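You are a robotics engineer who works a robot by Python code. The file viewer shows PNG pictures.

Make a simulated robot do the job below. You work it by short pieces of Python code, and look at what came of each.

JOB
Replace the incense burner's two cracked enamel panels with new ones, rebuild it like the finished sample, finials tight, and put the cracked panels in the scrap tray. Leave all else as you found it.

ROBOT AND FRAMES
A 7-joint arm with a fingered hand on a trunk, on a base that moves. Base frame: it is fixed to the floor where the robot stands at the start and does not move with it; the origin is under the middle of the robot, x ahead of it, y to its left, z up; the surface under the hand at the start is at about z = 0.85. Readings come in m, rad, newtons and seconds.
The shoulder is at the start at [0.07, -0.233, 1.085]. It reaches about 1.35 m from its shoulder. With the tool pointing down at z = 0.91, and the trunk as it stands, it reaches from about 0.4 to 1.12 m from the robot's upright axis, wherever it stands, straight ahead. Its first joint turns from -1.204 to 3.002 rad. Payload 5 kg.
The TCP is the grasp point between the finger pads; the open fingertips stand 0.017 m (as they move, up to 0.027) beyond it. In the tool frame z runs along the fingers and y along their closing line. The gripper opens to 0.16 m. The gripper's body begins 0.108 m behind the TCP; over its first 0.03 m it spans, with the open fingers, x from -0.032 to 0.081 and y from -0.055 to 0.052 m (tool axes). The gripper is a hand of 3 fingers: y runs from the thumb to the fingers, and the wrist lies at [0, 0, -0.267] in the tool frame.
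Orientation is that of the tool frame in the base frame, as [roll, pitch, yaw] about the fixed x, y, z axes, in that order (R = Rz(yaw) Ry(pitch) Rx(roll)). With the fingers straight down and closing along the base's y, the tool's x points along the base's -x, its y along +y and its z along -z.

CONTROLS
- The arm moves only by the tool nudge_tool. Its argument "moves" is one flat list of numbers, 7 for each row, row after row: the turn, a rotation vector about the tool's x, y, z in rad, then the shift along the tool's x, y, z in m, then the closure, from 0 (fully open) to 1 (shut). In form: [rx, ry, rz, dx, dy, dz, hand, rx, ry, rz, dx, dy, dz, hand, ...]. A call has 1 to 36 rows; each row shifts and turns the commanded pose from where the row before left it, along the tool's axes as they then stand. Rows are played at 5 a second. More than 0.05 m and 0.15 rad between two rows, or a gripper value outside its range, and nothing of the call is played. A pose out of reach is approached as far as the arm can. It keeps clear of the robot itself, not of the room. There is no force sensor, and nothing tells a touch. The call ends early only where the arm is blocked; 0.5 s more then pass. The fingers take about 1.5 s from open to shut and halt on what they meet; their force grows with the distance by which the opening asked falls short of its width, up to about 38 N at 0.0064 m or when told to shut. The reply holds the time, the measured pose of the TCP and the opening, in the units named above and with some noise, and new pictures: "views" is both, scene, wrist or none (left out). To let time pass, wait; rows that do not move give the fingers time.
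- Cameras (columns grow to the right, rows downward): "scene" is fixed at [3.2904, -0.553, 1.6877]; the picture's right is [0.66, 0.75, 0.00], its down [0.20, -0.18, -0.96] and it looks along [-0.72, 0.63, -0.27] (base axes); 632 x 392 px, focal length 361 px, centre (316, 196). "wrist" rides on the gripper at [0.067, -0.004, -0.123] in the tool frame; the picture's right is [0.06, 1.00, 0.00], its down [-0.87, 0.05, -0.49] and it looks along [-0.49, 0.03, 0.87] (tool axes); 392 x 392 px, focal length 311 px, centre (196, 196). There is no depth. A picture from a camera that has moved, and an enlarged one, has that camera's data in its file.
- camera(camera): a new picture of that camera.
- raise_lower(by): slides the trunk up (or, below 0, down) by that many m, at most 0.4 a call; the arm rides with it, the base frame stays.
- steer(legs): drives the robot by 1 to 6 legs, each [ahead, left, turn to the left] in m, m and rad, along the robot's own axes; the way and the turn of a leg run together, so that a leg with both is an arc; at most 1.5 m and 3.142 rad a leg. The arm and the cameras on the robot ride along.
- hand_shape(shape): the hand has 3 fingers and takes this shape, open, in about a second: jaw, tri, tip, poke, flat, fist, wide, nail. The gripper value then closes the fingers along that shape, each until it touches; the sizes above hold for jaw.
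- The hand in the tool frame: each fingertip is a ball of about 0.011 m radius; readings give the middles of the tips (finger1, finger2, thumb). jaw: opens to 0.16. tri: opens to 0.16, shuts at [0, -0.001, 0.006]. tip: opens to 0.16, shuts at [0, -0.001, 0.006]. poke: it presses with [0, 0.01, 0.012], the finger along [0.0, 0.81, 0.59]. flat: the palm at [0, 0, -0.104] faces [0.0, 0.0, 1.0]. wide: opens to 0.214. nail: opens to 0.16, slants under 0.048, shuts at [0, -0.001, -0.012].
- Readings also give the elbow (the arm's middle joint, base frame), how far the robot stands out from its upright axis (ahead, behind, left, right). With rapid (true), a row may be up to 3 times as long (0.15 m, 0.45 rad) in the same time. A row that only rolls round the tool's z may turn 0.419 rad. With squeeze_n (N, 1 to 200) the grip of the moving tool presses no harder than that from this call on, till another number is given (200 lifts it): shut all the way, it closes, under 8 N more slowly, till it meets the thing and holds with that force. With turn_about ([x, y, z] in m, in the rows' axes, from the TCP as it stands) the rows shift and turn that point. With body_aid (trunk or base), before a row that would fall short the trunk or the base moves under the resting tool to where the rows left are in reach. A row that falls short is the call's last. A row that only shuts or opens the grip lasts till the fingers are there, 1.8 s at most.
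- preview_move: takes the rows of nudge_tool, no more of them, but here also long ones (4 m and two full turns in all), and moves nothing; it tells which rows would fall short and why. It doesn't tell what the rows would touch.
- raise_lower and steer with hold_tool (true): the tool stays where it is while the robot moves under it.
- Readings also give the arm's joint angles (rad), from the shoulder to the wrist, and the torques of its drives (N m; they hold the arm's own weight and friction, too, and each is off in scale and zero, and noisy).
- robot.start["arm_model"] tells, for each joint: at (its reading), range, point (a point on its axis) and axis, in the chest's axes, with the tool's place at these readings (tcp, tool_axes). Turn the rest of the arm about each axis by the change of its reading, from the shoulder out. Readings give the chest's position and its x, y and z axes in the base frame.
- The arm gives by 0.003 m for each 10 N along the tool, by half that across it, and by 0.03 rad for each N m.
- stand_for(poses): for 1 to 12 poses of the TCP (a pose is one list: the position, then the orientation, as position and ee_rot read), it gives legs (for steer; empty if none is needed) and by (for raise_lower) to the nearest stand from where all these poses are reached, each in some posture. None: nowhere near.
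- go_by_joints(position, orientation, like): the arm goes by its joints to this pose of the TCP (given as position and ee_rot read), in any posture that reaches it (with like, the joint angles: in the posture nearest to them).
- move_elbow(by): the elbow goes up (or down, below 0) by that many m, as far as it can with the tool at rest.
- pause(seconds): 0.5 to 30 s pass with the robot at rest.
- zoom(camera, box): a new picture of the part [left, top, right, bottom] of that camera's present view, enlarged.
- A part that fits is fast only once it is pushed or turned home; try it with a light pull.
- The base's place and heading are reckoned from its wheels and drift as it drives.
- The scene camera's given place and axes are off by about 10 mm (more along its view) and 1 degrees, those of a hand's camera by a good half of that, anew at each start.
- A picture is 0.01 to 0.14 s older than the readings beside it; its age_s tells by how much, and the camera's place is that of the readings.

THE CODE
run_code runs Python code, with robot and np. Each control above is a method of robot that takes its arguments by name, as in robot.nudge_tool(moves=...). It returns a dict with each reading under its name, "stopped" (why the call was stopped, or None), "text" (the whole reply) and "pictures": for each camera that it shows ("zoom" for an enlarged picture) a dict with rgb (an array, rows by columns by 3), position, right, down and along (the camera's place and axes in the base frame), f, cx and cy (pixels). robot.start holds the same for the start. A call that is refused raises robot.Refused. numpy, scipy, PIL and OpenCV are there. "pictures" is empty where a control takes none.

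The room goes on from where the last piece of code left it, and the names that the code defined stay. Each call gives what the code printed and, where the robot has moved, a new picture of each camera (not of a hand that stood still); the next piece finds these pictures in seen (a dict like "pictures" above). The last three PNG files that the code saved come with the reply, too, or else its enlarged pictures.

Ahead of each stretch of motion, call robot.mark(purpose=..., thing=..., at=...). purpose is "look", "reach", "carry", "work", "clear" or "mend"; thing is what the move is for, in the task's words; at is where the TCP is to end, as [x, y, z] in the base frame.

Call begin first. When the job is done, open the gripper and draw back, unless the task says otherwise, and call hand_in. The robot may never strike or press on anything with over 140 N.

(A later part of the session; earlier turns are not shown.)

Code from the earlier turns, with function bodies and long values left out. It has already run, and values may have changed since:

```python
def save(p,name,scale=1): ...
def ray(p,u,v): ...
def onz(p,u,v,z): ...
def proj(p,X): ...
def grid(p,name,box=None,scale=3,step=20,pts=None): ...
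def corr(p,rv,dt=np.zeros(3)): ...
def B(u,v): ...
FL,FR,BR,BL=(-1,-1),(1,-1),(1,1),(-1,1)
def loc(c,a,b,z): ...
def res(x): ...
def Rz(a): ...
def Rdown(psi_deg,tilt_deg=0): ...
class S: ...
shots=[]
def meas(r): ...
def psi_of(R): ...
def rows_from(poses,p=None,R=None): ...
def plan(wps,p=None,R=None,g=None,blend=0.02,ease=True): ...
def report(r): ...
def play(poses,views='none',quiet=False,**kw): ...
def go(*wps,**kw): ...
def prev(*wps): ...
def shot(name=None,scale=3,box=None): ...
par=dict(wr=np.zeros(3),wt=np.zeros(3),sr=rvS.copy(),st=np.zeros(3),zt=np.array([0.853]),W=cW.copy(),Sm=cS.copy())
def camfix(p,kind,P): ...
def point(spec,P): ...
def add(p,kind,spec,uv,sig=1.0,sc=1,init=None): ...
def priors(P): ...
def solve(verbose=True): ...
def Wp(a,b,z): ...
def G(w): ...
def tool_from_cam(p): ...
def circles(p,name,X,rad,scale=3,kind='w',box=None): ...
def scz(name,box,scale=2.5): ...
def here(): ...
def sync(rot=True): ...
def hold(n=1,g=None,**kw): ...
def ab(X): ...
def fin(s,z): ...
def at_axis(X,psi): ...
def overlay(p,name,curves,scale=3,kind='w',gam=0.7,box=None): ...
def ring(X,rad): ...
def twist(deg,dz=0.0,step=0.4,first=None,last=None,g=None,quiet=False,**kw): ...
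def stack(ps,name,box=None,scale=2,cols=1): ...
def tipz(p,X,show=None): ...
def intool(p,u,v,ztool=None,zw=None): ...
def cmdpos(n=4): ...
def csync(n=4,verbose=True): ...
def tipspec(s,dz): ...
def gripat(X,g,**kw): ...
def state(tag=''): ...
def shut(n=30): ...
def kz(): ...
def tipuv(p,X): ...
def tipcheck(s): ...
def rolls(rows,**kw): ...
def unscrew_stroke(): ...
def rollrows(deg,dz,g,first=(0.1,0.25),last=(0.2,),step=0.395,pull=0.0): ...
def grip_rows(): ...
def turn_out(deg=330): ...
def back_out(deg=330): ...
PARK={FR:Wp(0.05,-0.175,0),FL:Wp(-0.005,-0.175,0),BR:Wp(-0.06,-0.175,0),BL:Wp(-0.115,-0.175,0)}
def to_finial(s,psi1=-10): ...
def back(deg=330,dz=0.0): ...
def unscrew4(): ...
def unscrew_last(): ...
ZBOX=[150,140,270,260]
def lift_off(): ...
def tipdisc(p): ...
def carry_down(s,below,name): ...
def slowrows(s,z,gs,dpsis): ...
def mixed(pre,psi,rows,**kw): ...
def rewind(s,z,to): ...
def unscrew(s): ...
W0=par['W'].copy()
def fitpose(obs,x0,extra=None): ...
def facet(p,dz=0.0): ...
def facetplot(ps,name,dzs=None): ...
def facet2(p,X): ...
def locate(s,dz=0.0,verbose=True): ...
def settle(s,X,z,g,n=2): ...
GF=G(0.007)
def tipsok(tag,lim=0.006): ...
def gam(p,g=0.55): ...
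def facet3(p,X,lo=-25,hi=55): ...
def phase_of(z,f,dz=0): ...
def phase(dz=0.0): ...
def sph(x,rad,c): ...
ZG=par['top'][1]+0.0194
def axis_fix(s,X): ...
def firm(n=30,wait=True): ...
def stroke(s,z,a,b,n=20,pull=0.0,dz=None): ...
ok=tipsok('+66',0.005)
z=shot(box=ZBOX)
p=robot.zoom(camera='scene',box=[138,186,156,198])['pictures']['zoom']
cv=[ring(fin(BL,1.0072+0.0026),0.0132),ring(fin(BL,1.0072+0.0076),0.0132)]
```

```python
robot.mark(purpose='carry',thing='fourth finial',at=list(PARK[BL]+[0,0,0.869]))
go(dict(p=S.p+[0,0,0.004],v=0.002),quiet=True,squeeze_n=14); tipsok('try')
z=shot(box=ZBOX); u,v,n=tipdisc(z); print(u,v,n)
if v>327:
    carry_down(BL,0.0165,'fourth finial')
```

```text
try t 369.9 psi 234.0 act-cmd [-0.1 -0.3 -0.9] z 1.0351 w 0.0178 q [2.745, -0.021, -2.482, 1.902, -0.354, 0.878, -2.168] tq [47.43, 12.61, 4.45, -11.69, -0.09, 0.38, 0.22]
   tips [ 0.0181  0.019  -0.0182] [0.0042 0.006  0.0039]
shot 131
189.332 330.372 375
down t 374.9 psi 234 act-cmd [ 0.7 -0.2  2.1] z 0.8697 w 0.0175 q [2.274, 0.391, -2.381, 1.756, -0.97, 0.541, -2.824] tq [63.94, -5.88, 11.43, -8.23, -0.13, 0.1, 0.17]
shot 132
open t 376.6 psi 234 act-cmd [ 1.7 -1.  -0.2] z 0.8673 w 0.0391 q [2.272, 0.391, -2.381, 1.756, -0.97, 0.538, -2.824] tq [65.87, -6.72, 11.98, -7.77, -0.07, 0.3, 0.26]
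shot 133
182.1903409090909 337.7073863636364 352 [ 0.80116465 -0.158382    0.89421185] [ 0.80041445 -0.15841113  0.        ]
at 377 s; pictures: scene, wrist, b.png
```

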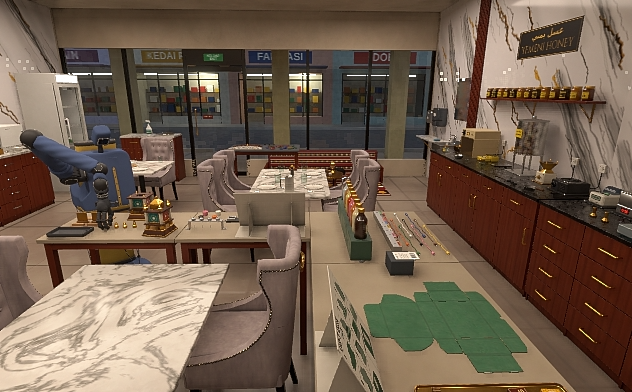

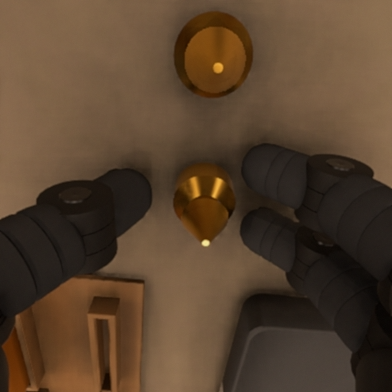

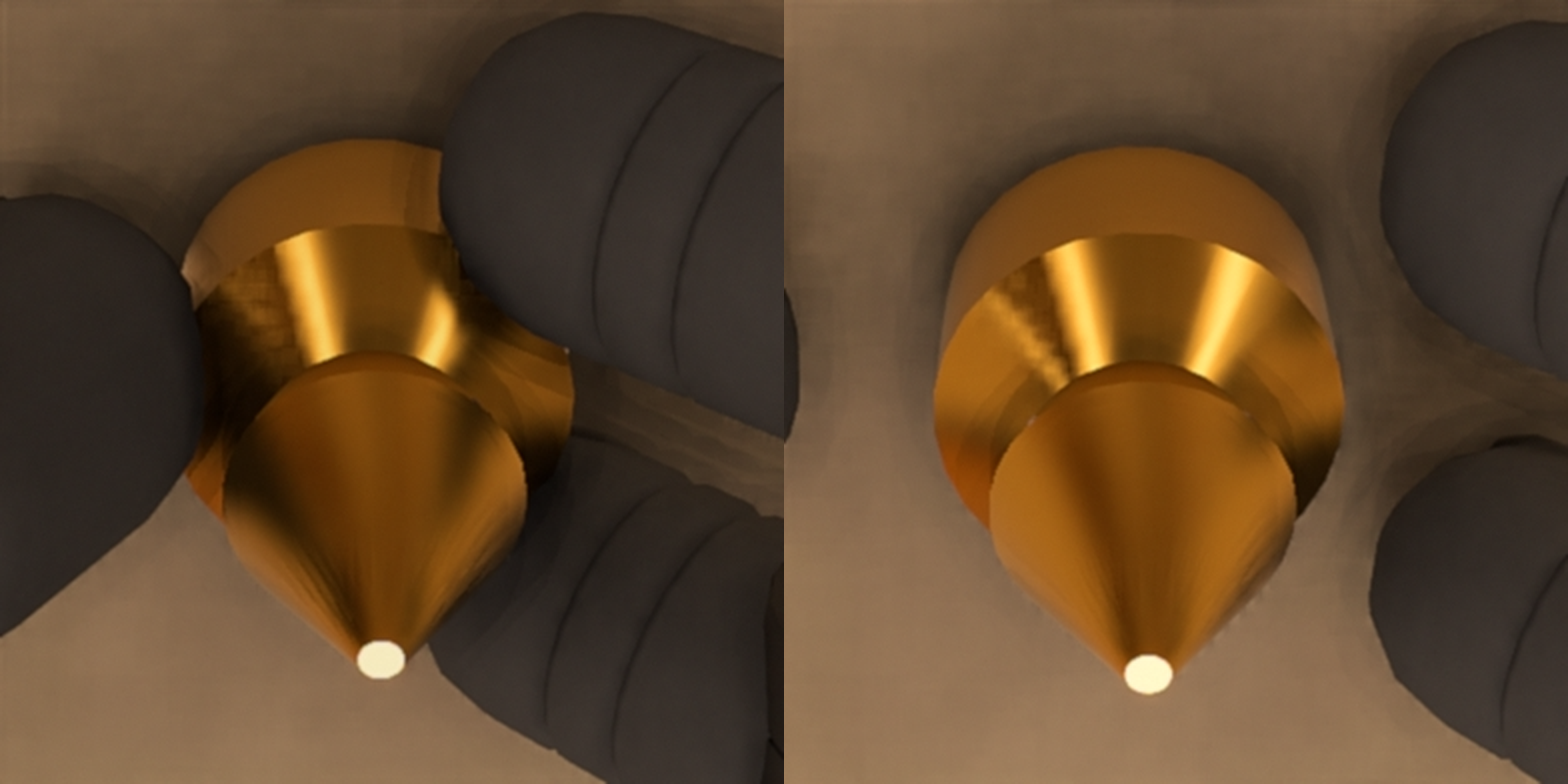

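```python
p=scz('a.png',[120,186,184,240],scale=2.6)
p2=scz('b.png',[124,188,160,224],scale=2.6)
print(W0,par['W'])
```

```text
[0.7271086  0.03774251 0.93902508] [0.71511347 0.07791639 0.86723164]
at 377 s; pictures: a.png, b.png
```

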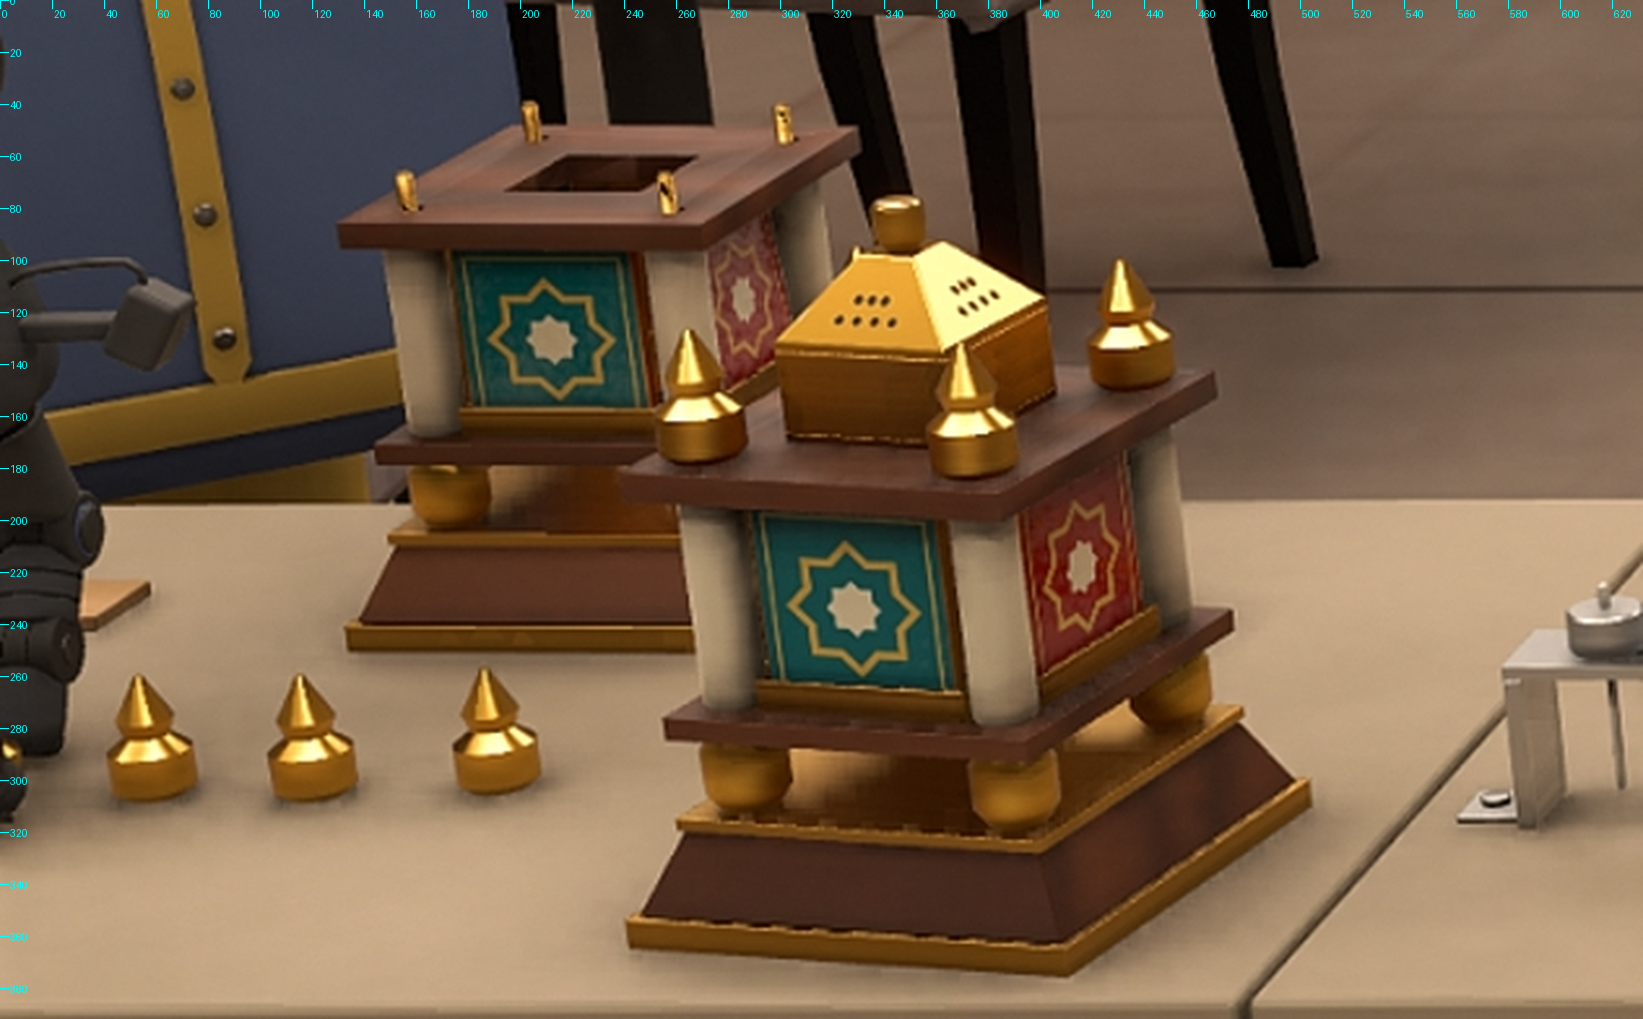

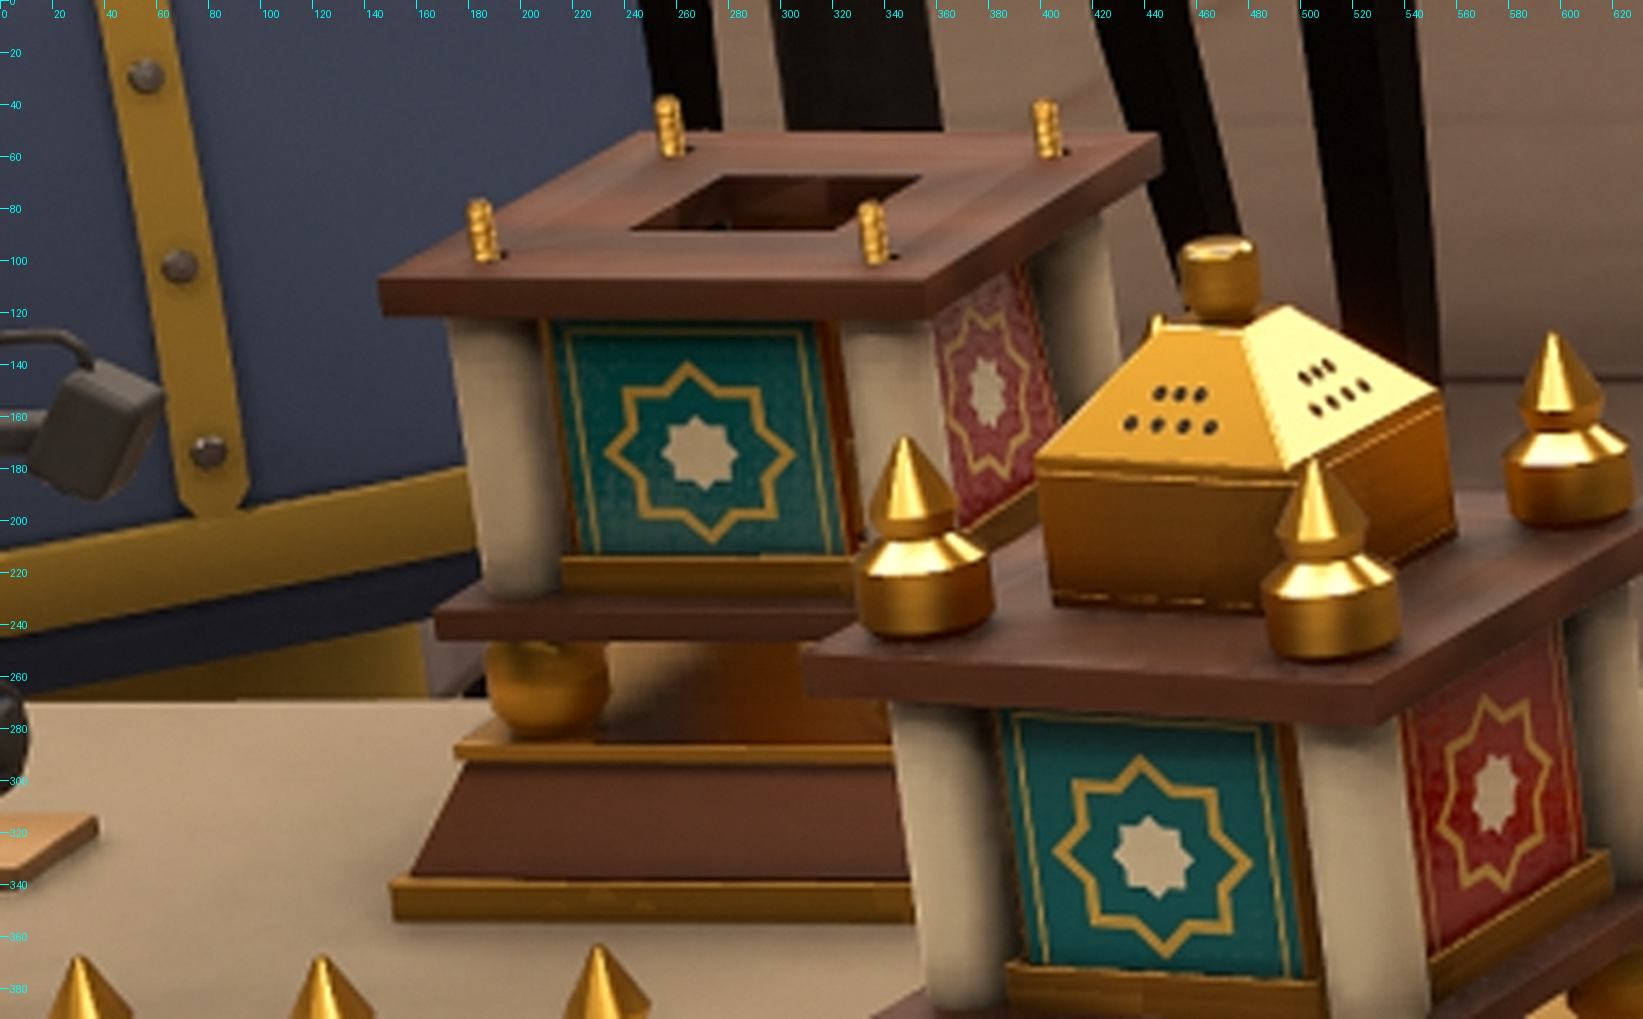

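```python
csync(2)
R234=Rdown(233.8); A=Wp(0.034,0.180,0.884); p0=S.p.copy()
wps=[dict(p=[p0[0],p0[1],0.93],v=0.025,b=0.01),dict(p=[p0[0],p0[1],1.075],g=G(0.10),v=0.04,b=0.05),dict(p=[A[0],A[1],1.075],R=R234,g=0.0,v=0.045,b=0.03),dict(p=A+[0,0,0.03],v=0.035),dict(p=A,v=0.015)]
ps=plan(wps); print(len(ps)); 
r=robot.preview_move(moves=rows_from(ps[:36])); print(r['text'][:400])
# clearance of finger backs and tips over the burner along the path
for p,R,g in ps:
    w=(1-g)*0.16; f=ab(p+R@[0,w/2+0.021,0.017]); t=ab(p+R@[0,-w/2-0.021,0.017]); print(f.round(3),t.round(3))
```

```text
csync [ 0.5 -0.1 -0.7] [0.   0.   0.01] actual-cmd [ 1.2 -0.9  0.5]
24
every row is in reach
fingertips at the last pose, as now bent (base frame): [[0.629, 0.217, 0.879], [0.614, 0.191, 0.879], [0.578, 0.236, 0.881]]
[-0.122 -0.255  0.862] [-0.128 -0.173  0.862]
[-0.122 -0.255  0.886] [-0.128 -0.173  0.886]
[-0.122 -0.255  0.91 ] [-0.128 -0.173  0.91 ]
[-0.121 -0.262  0.947] [-0.129 -0.166  0.947]
[-0.121 -0.27   0.986] [-0.129 -0.158  0.986]
[-0.12  -0.276  1.023] [-0.129 -0.149  1.023]
[-0.114 -0.271  1.048] [-0.125 -0.128  1.048]
[-0.101 -0.243  1.058] [-0.112 -0.094  1.058]
[-0.085 -0.206  1.058] [-0.096 -0.051  1.058]
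[-0.068 -0.168  1.058] [-0.08  -0.008  1.058]
[-0.052 -0.131  1.058] [-0.064  0.036  1.058]
[-0.035 -0.094  1.058] [-0.048  0.079  1.058]
[-0.019 -0.057  1.058] [-0.032  0.122  1.058]
[-0.003 -0.02   1.058] [-0.016  0.166  1.058]
[0.014 0.018 1.058] [0.    0.209 1.058]
[0.03  0.055 1.058] [0.016 0.252 1.058]
[0.04  0.077 1.044] [0.026 0.278 1.044]
[0.041 0.079 1.013] [0.027 0.281 1.013]
[0.041 0.079 0.979] [0.027 0.281 0.979]
[0.041 0.079 0.945] [0.027 0.281 0.945]
[0.041 0.079 0.912] [0.027 0.281 0.912]
[0.041 0.079 0.889] [0.027 0.281 0.889]
[0.041 0.079 0.874] [0.027 0.281 0.874]
[0.041 0.079 0.867] [0.027 0.281 0.867]
at 377 s; pictures: scene, wrist
```

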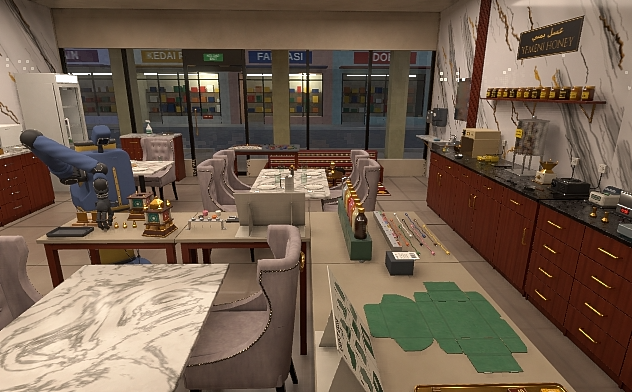

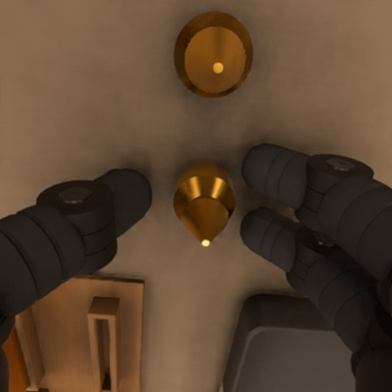

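```python
robot.mark(purpose='mend',thing='incense burner (slide it back to its place)',at=list(A))
play(ps); S.psi=233.8; tipsok('A')
p=shot('a.png',scale=2.5)
p2=scz('b.png',[124,178,172,226],scale=2.2)
```

```text
t 382.4 stopped None pos [0.6001 0.2198 0.8861] err mm [ 0.2 -0.5  2.1] roterr [ 0.04 -0.14 -0.23] psi -126.4 w 0.1587 q [2.239, -0.035, -1.97, 1.84, -0.981, 0.531, -2.176]
A t 382.4 psi 233.8 act-cmd [-0.5 -2.4  1.5] z 0.8855 w 0.1587 q [2.239, -0.035, -1.97, 1.84, -0.981, 0.531, -2.176] tq [59.04, 13.1, 12.92, -8.17, -0.11, 0.26, 0.2]
   tips [ 0.0908  0.0899 -0.0927] [0.006  0.0063 0.0053]
shot 134
at 382 s; pictures: scene, wrist, a.png, b.png
```

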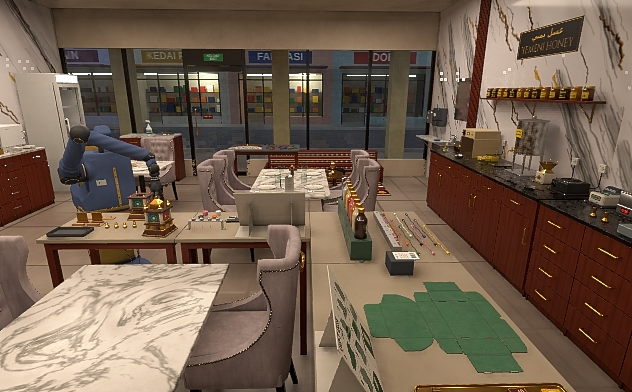

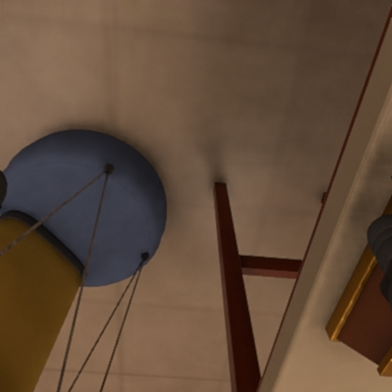

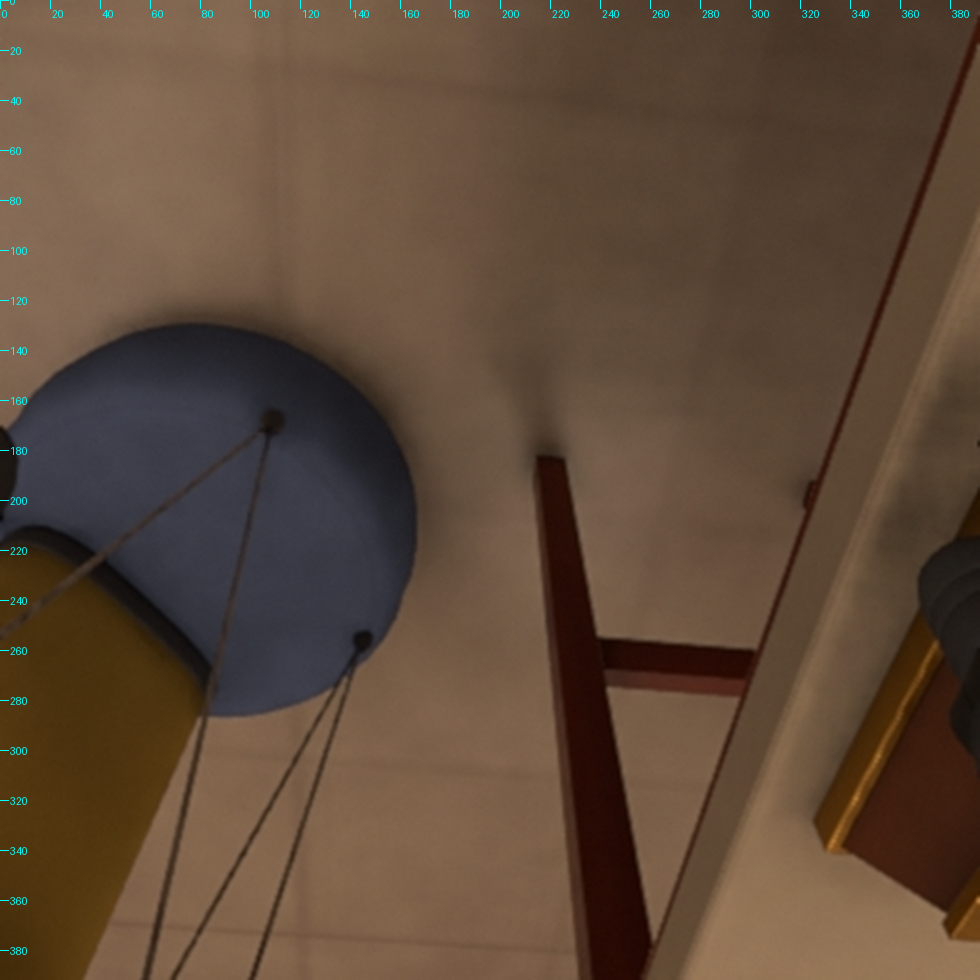

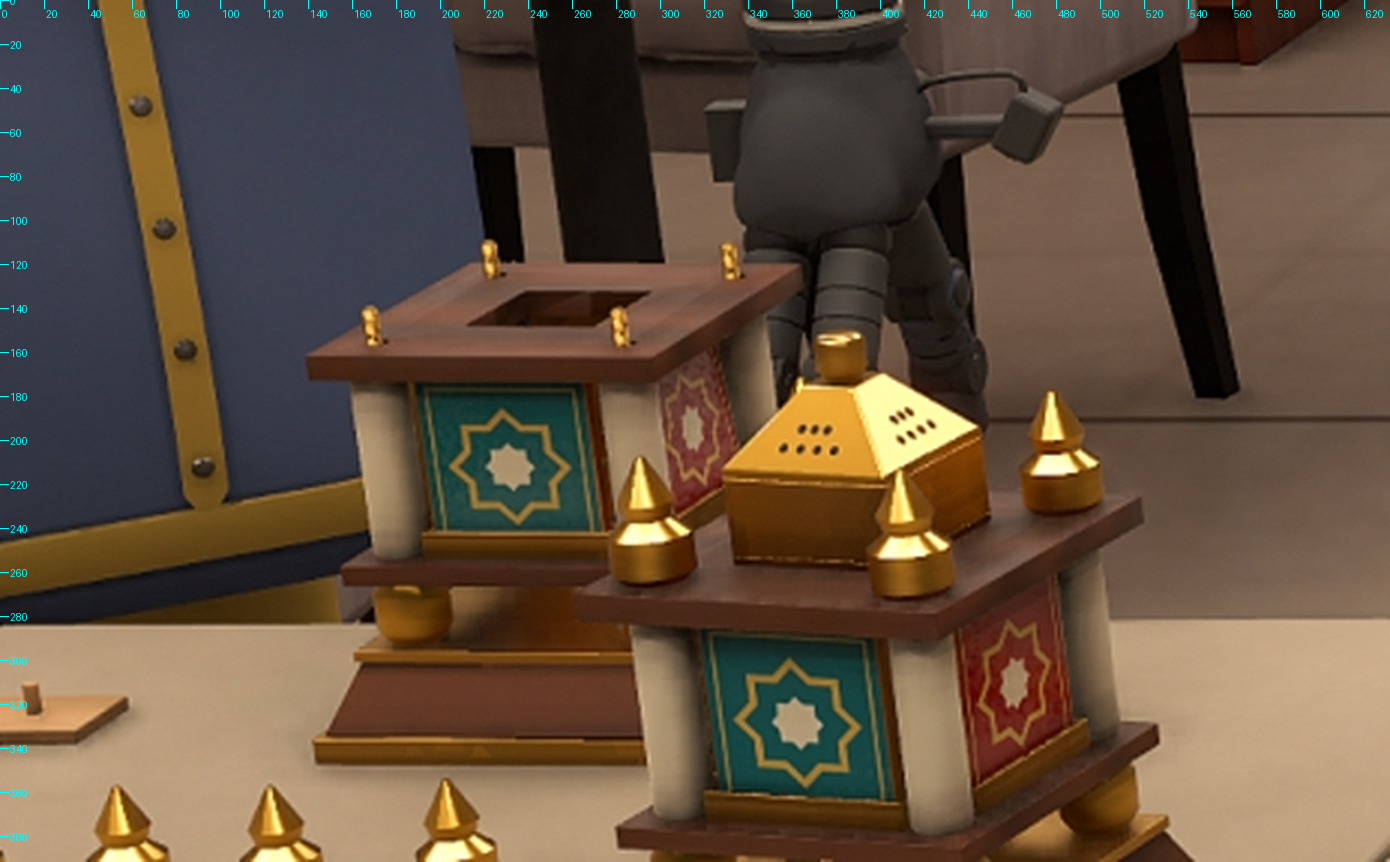

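```python
B=loc(W0,0.033,0.163,0.884); print(A,B,np.linalg.norm(B-A))
robot.mark(purpose='mend',thing='incense burner (slide it back to its place)',at=list(B))
M=A+(B-A)*0.55
go(dict(p=M,v=0.005),squeeze_n=30,quiet=True); tipsok('half')
p=robot.zoom(camera='scene',box=[124,178,172,226])['pictures']['zoom']
def sq(Wq,h,z): return [loc(Wq,a*h,b*h,z) for a,b in [(-1,-1),(1,-1),(1,1),(-1,1),(-1,-1)]]
overlay(p,'a.png',[sq(par['W'],0.0639,1.0072),sq(W0,0.0639,1.0072),sq(W0,0.075,0.8515)],scale=2.2,kind='s',gam=0.8)
```

```text
[0.59985207 0.22029198 0.884     ] [0.6150594  0.16063668 0.884     ] 0.061563125293394715
half t 384.5 psi 233.8 act-cmd [-3.9  5.1  4.2] z 0.8882 w 0.1592 q [2.248, 0.005, -1.986, 1.878, -0.981, 0.515, -2.211] tq [56.46, 17.32, 3.08, -7.98, -3.54, -0.6, 0.65]
   tips [ 0.0857  0.0836 -0.0927] [0.0083 0.0088 0.0053]
at 385 s; pictures: scene, wrist, a.png
```

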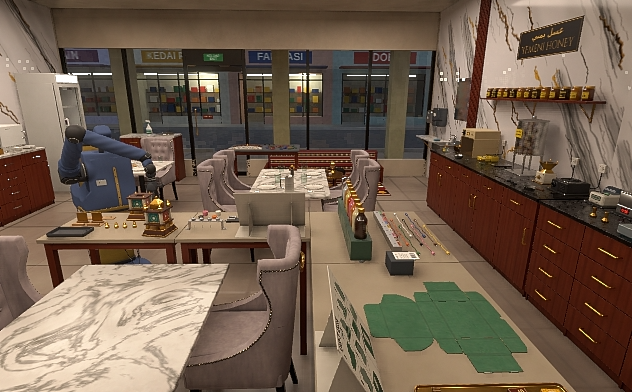

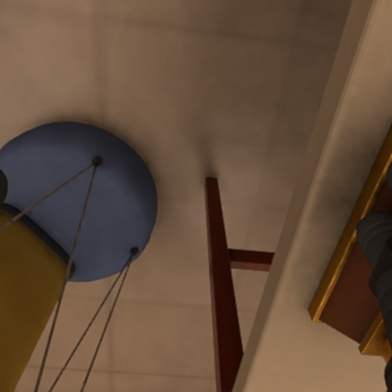

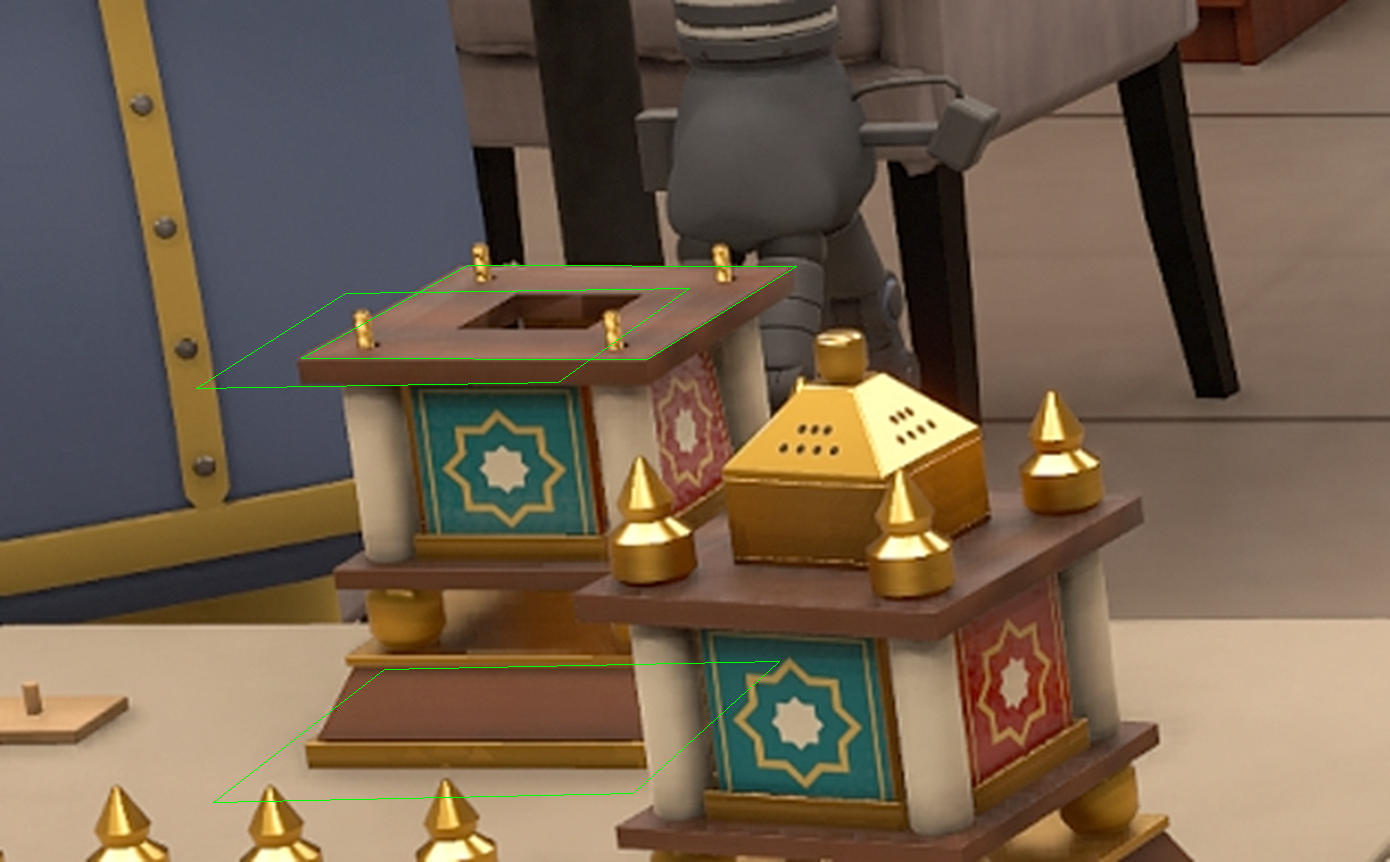

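```python
dirv=(B-A)/np.linalg.norm(B-A); B2=B+dirv*0.010
go(dict(p=B2,v=0.005),quiet=True); tipsok('end')
p=robot.zoom(camera='scene',box=[124,178,172,226])['pictures']['zoom']
overlay(p,'a.png',[sq(W0,0.0639,1.0072),sq(W0,0.075,0.8515)],scale=2.2,kind='s',gam=0.8)
```

```text
end t 387.4 psi 233.8 act-cmd [-0.5  2.9  1.2] z 0.8852 w 0.1595 q [2.248, 0.065, -2.012, 1.911, -0.984, 0.503, -2.239] tq [57.91, 13.66, 6.68, -8.23, -2.07, -0.62, 0.31]
   tips [ 0.0927  0.0958 -0.0927] [0.0059 0.0044 0.0053]
at 387 s; pictures: scene, wrist, a.png
```

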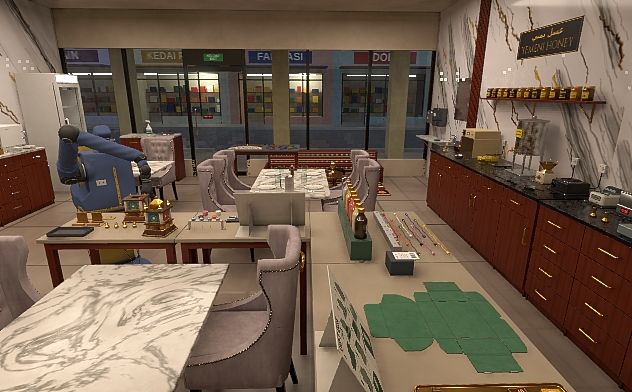

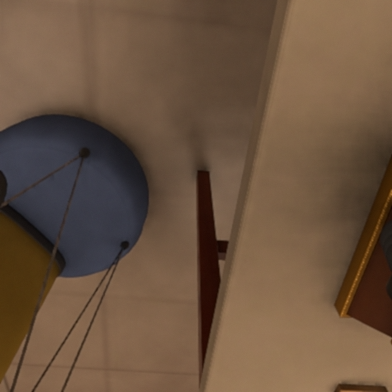

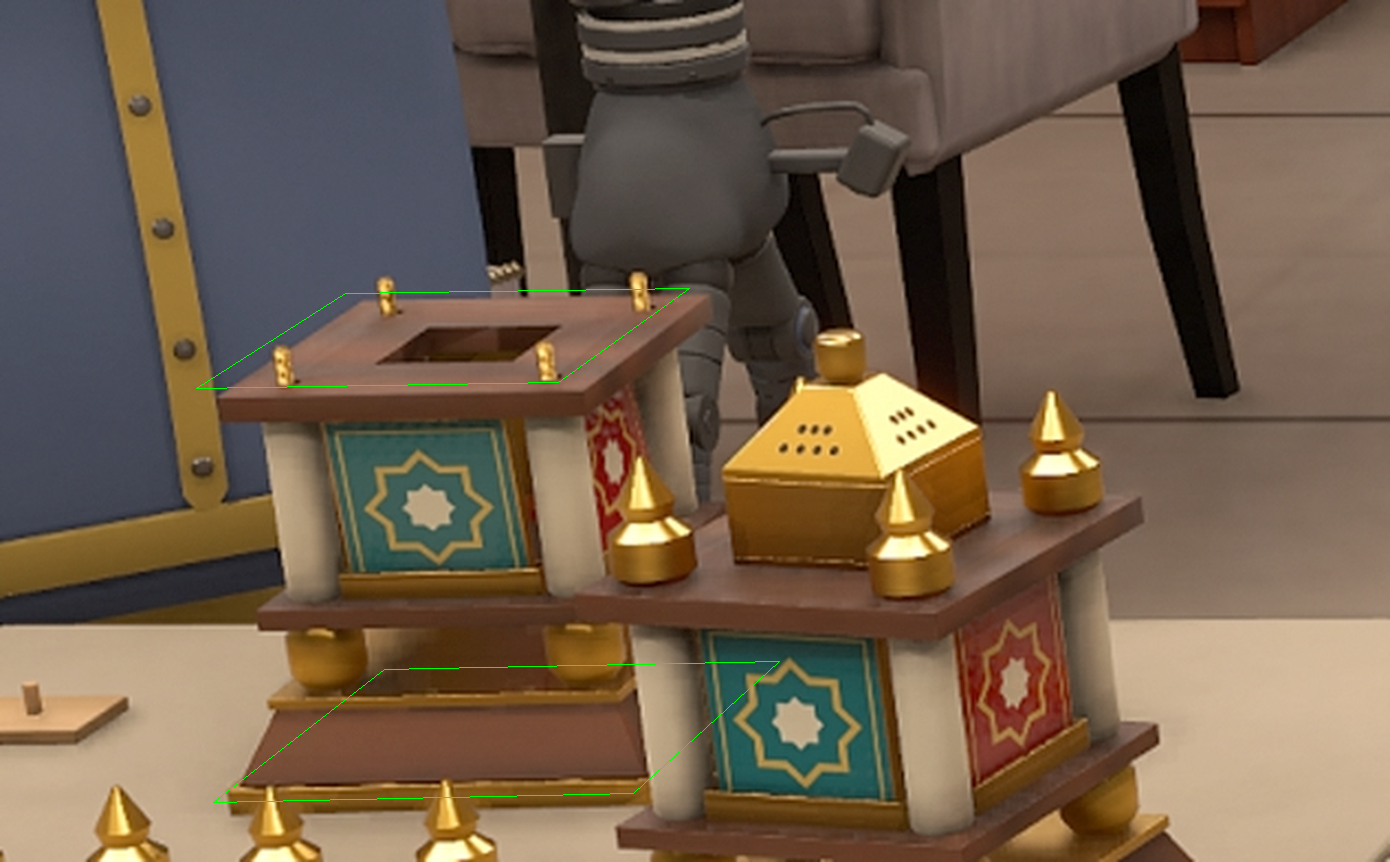

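```python
W1=par['W'].copy()
obs=[(p,'s','top',c,(u-4,v+2),2.2,1) for c,(u,v) in zip([FL,FR,BR,BL],[(219,395),(583,390),(711,295),(363,301)])]
x=fitpose(obs,W0.copy()); par['W']=np.array(x[:3]); print(par['W']-W0)
YW=np.degrees(par['W'][2]); print(YW)
psiP=YW+90
C=Wp(0,0,1.075); p0=S.p.copy(); back=loc(W0,0,1,0)-loc(W0,0,0,0)
robot.mark(purpose='reach',thing='top plate',at=list(Wp(0,0,1.003)))
wps=[dict(p=p0+back*0.022+[0,0,0.008],v=0.012,b=0.008),dict(p=[*(p0+back*0.024)[:2],1.075],v=0.04,b=0.02),dict(p=C+[0,0,0.005],R=Rdown(psiP),v=0.035,w=0.145)]
ps=plan(wps)
for q,R,g in ps: print(ab(q+R@[0.015,0.101,0.017]).round(3),ab(q+R@[-0.015,0.101,0.017]).round(3))
```

```text
[0.744  0.0393] yaw 54.36 [] res [-0.4  0.8  0.2 -0.2 -0.2 -0.4  0.4 -0.2]
[0.01686373 0.00160649 0.00973064]
54.35969854201129
[0.031 0.072 0.869] [0.001 0.072 0.869]
[0.031 0.083 0.873] [0.001 0.083 0.873]
[0.031 0.089 0.893] [0.001 0.089 0.893]
[0.031 0.089 0.931] [0.001 0.09  0.931]
[0.031 0.09  0.97 ] [0.001 0.09  0.97 ]
[0.031 0.09  1.008] [1.000e-03 9.000e-02 1.008e+00]
[0.031 0.09  1.046] [1.000e-03 9.000e-02 1.046e+00]
[0.02  0.077 1.058] [-0.01   0.08   1.058]
[0.004 0.061 1.059] [-0.025  0.068  1.059]
[-0.011  0.046  1.059] [-0.039  0.058  1.059]
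[-0.026  0.033  1.06 ] [-0.052  0.049  1.06 ]
[-0.041  0.023  1.06 ] [-0.064  0.041  1.06 ]
[-0.054  0.013  1.061] [-0.075  0.035  1.061]
[-0.066  0.006  1.061] [-0.084  0.03   1.061]
[-7.700e-02 -1.000e-03  1.061e+00] [-0.091  0.026  1.061]
[-0.086 -0.006  1.062] [-0.096  0.022  1.062]
[-0.093 -0.01   1.062] [-0.1    0.019  1.062]
[-0.099 -0.013  1.063] [-0.101  0.016  1.063]
[-0.101 -0.015  1.063] [-0.101  0.015  1.063]
at 387 s; pictures: none, as the robot has not moved
```

```python
play(ps); S.psi=round(psiP,2); tipsok('over')
p=shot()
def model():
    W=par['W']; c=[sq(W,0.0639,1.0072),sq(W,0.0245,1.0072)]
    for s in (FL,FR,BR,BL): c+=[ring(Wp(s[0]*0.0462,s[1]*0.0462,1.0215),0.003)]
    return c
overlay(p,'a.png',model(),scale=3)
```

```text
t 391.8 stopped None pos [0.7432 0.0374 1.0818] err mm [-0.8 -1.9  1.8] roterr [ 0.16  0.17 -0.23] psi 144.1 w 0.1593 q [2.402, 0.192, -2.068, 1.606, -1.243, 0.798, -1.176]
over t 391.8 psi 144.36 act-cmd [ 0.3 -0.2  1. ] z 1.081 w 0.1593 q [2.402, 0.192, -2.068, 1.606, -1.243, 0.798, -1.176] tq [61.5, 4.23, 11.38, -9.91, -0.21, 0.18, 0.18]
   tips [ 0.0912  0.0907 -0.0927] [0.0058 0.0062 0.0053]
shot 135
at 392 s; pictures: scene, wrist, a.png
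```

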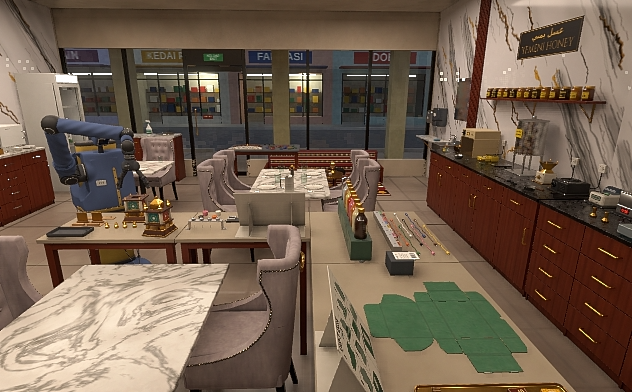

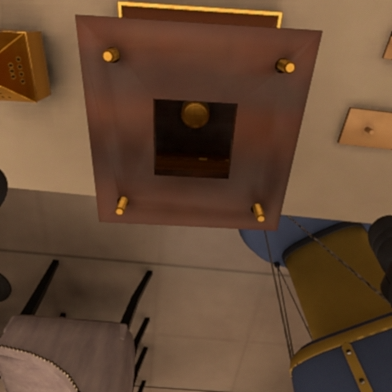

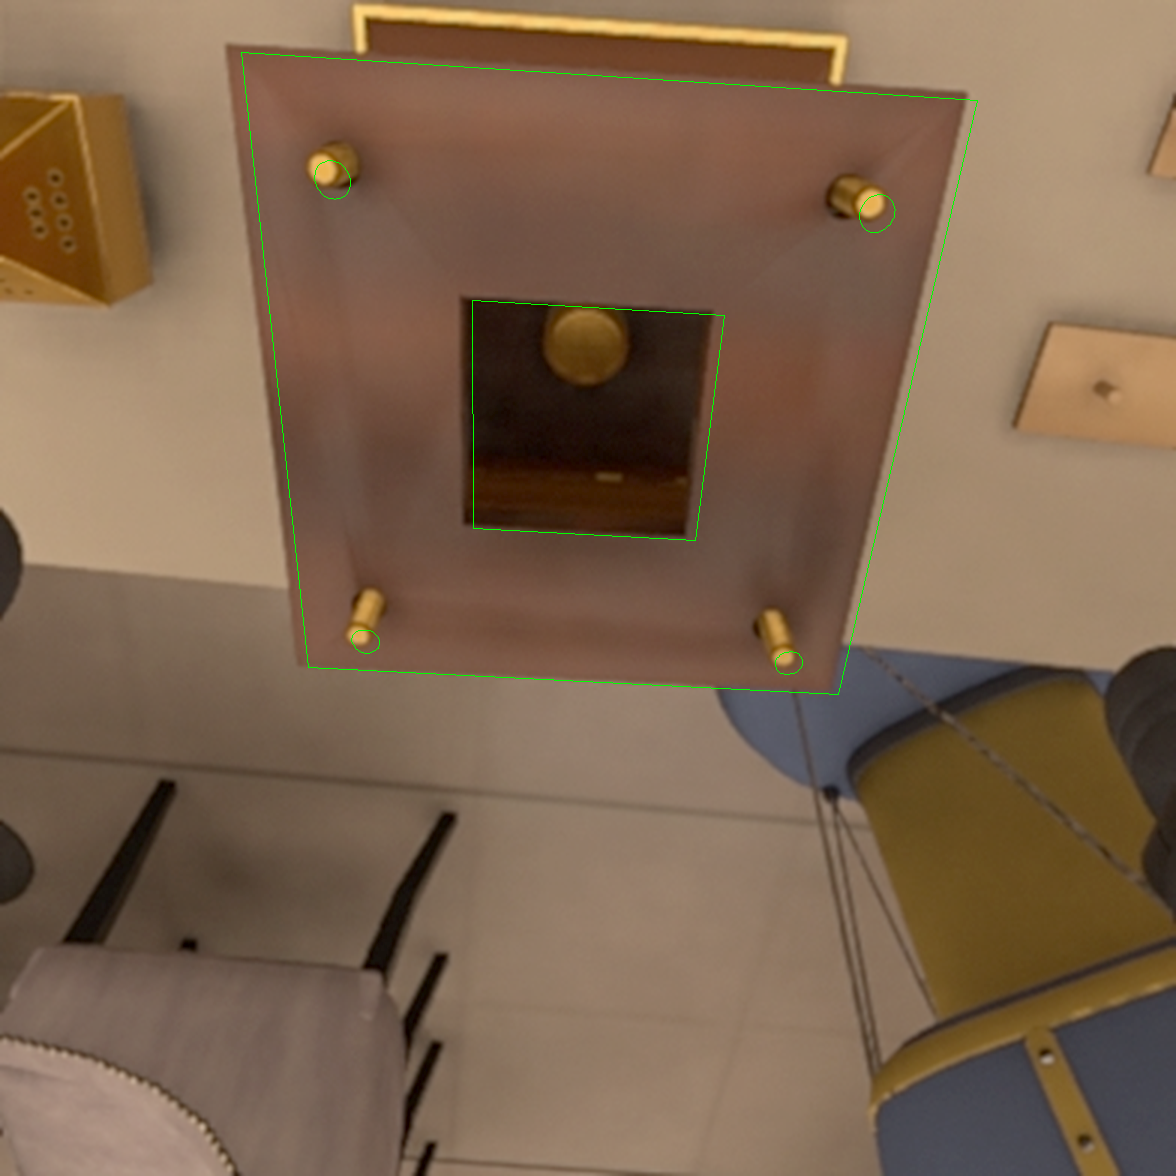

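```python
p=shots[135]
xs=fitpose([(p,'w','stud',c,uv,3,1) for c,uv in zip([FR,FL,BR,BL],[(324,170),(871,203),(358,636),(785,658)])],par['W'].copy())
xp=fitpose([(p,'w','top',c,uv,3,1) for c,uv in zip([FR,FL,BR,BL],[(226,44),(967,92),(297,663),(831,690)])],par['W'].copy())
par['W']=np.array(xs[:3]); WP=np.array(xp[:3]); YW=np.degrees(par['W'][2]); psiP=round(np.degrees(WP[2])+90,2)
T=loc(WP,0,0,1.030)
robot.mark(purpose='reach',thing='top plate',at=list(loc(WP,0,0,1.018)))
go(dict(p=T,R=Rdown(psiP),g=G(0.142),v=0.02),quiet=True); S.psi=psiP; tipsok('down')
p=shot(); overlay(p,'a.png',model(),scale=2.5)
p2=scz('b.png',[118,180,154,204],scale=2.2)
```

```text
[0.746  0.0396] yaw 54.39 [] res [-0.1 -0.   0.   0.2  0.4 -0.1 -0.3 -0.3]
[0.7463 0.0406] yaw 54.34 [] res [ 0.3 -0.2 -0.4 -0.   0.4  0.  -0.3  0. ]
down t 393.0 psi 144.34 act-cmd [-1.5  0.6  0.3] z 1.0303 w 0.1436 q [2.347, 0.199, -2.07, 1.653, -1.192, 0.726, -1.119] tq [64.17, 4.11, 12.46, -9.37, -0.13, 0.14, 0.26]
   tips [ 0.08    0.0768 -0.0784] [0.0082 0.0071 0.0071]
shot 136
at 393 s; pictures: scene, wrist, a.png, b.png
```

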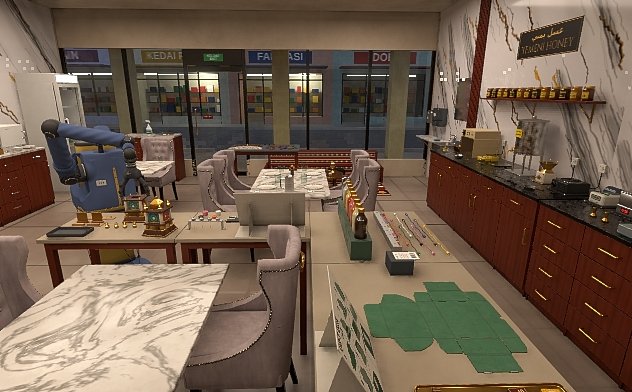

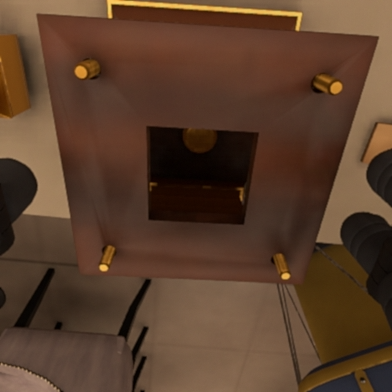

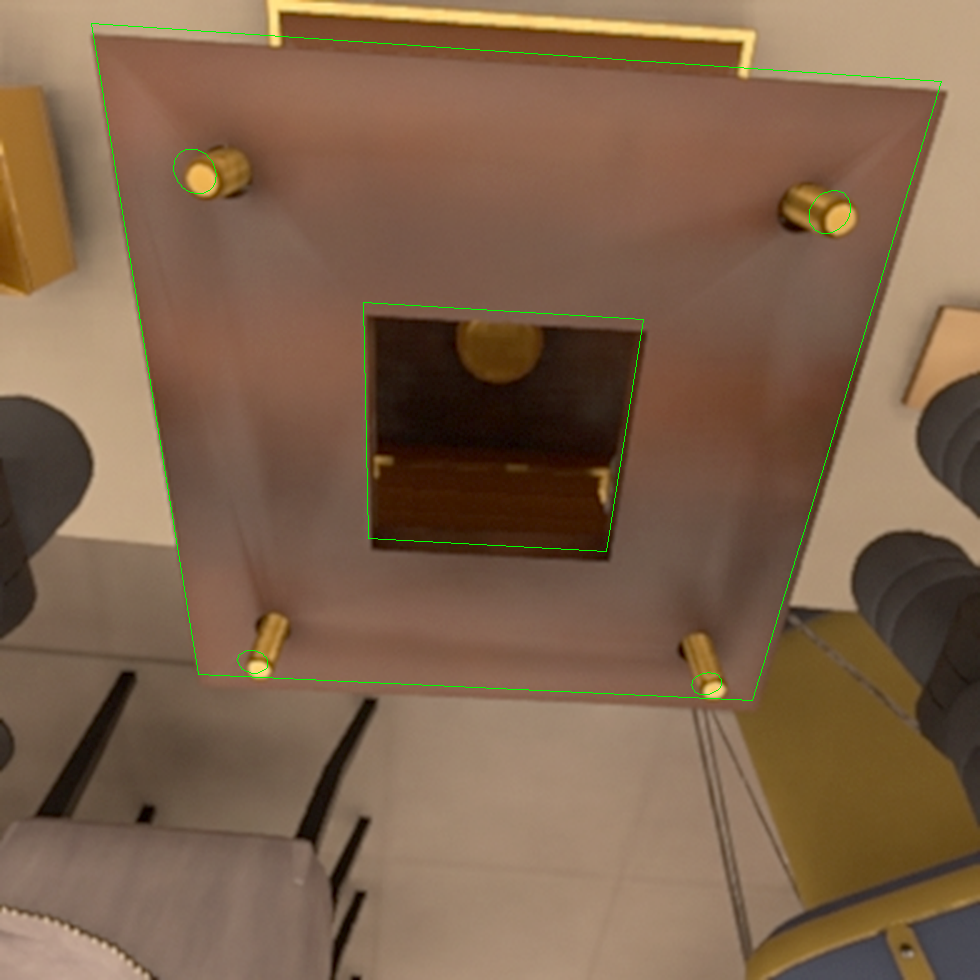

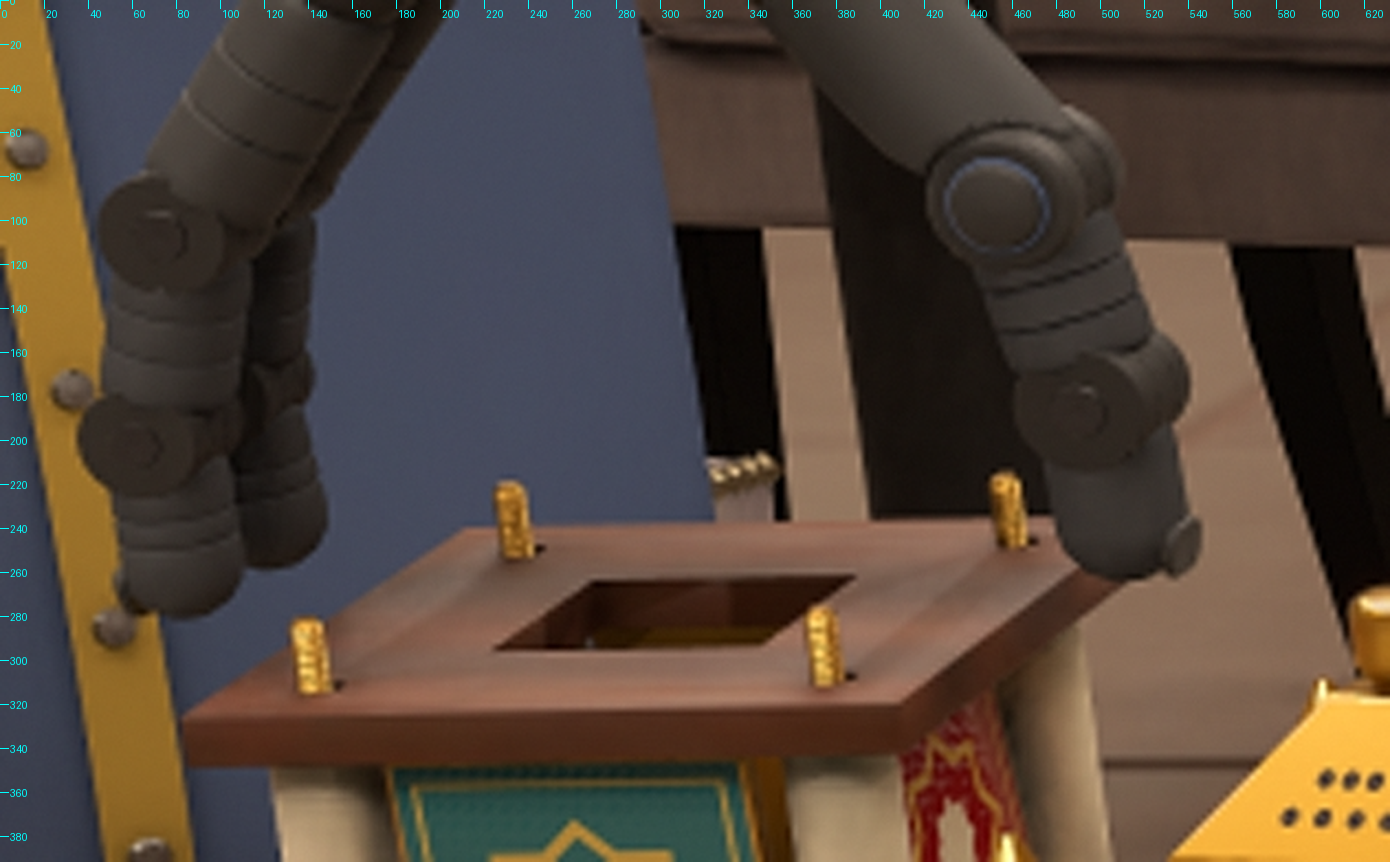

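```python
T=loc(WP,-0.0005,0.0005,1.0170)
go(dict(p=T+[0,0,0.008],g=G(0.150),v=0.006),dict(p=T,v=0.005),quiet=True); tipsok('at')
hold(1,g=G(0.115),squeeze_n=16,quiet=True); S.last=robot.pause(seconds=0.5); tipsok('grip')
p=shot(); p2=scz('b.png',[118,180,154,204],scale=2.2); grid(p,'a.png',scale=2.5)
```

```text
at t 394.1 psi 144.34 act-cmd [1.4 0.1 1. ] z 1.018 w 0.1496 q [2.334, 0.202, -2.07, 1.663, -1.185, 0.707, -1.108] tq [63.86, 3.89, 12.46, -9.53, -0.21, 0.18, 0.18]
   tips [ 0.0856  0.0865 -0.087 ] [0.0071 0.0059 0.0038]
grip t 395.9 psi 144.34 act-cmd [-1.4  0.   2.6] z 1.0196 w 0.1206 q [2.334, 0.199, -2.072, 1.66, -1.189, 0.712, -1.112] tq [62.97, 1.54, 12.81, -9.76, 0.52, -0.22, 0.17]
   tips [ 0.0701  0.0695 -0.0724] [0.006  0.0055 0.006 ]
shot 137
at 396 s; pictures: scene, wrist, b.png, a.png
```

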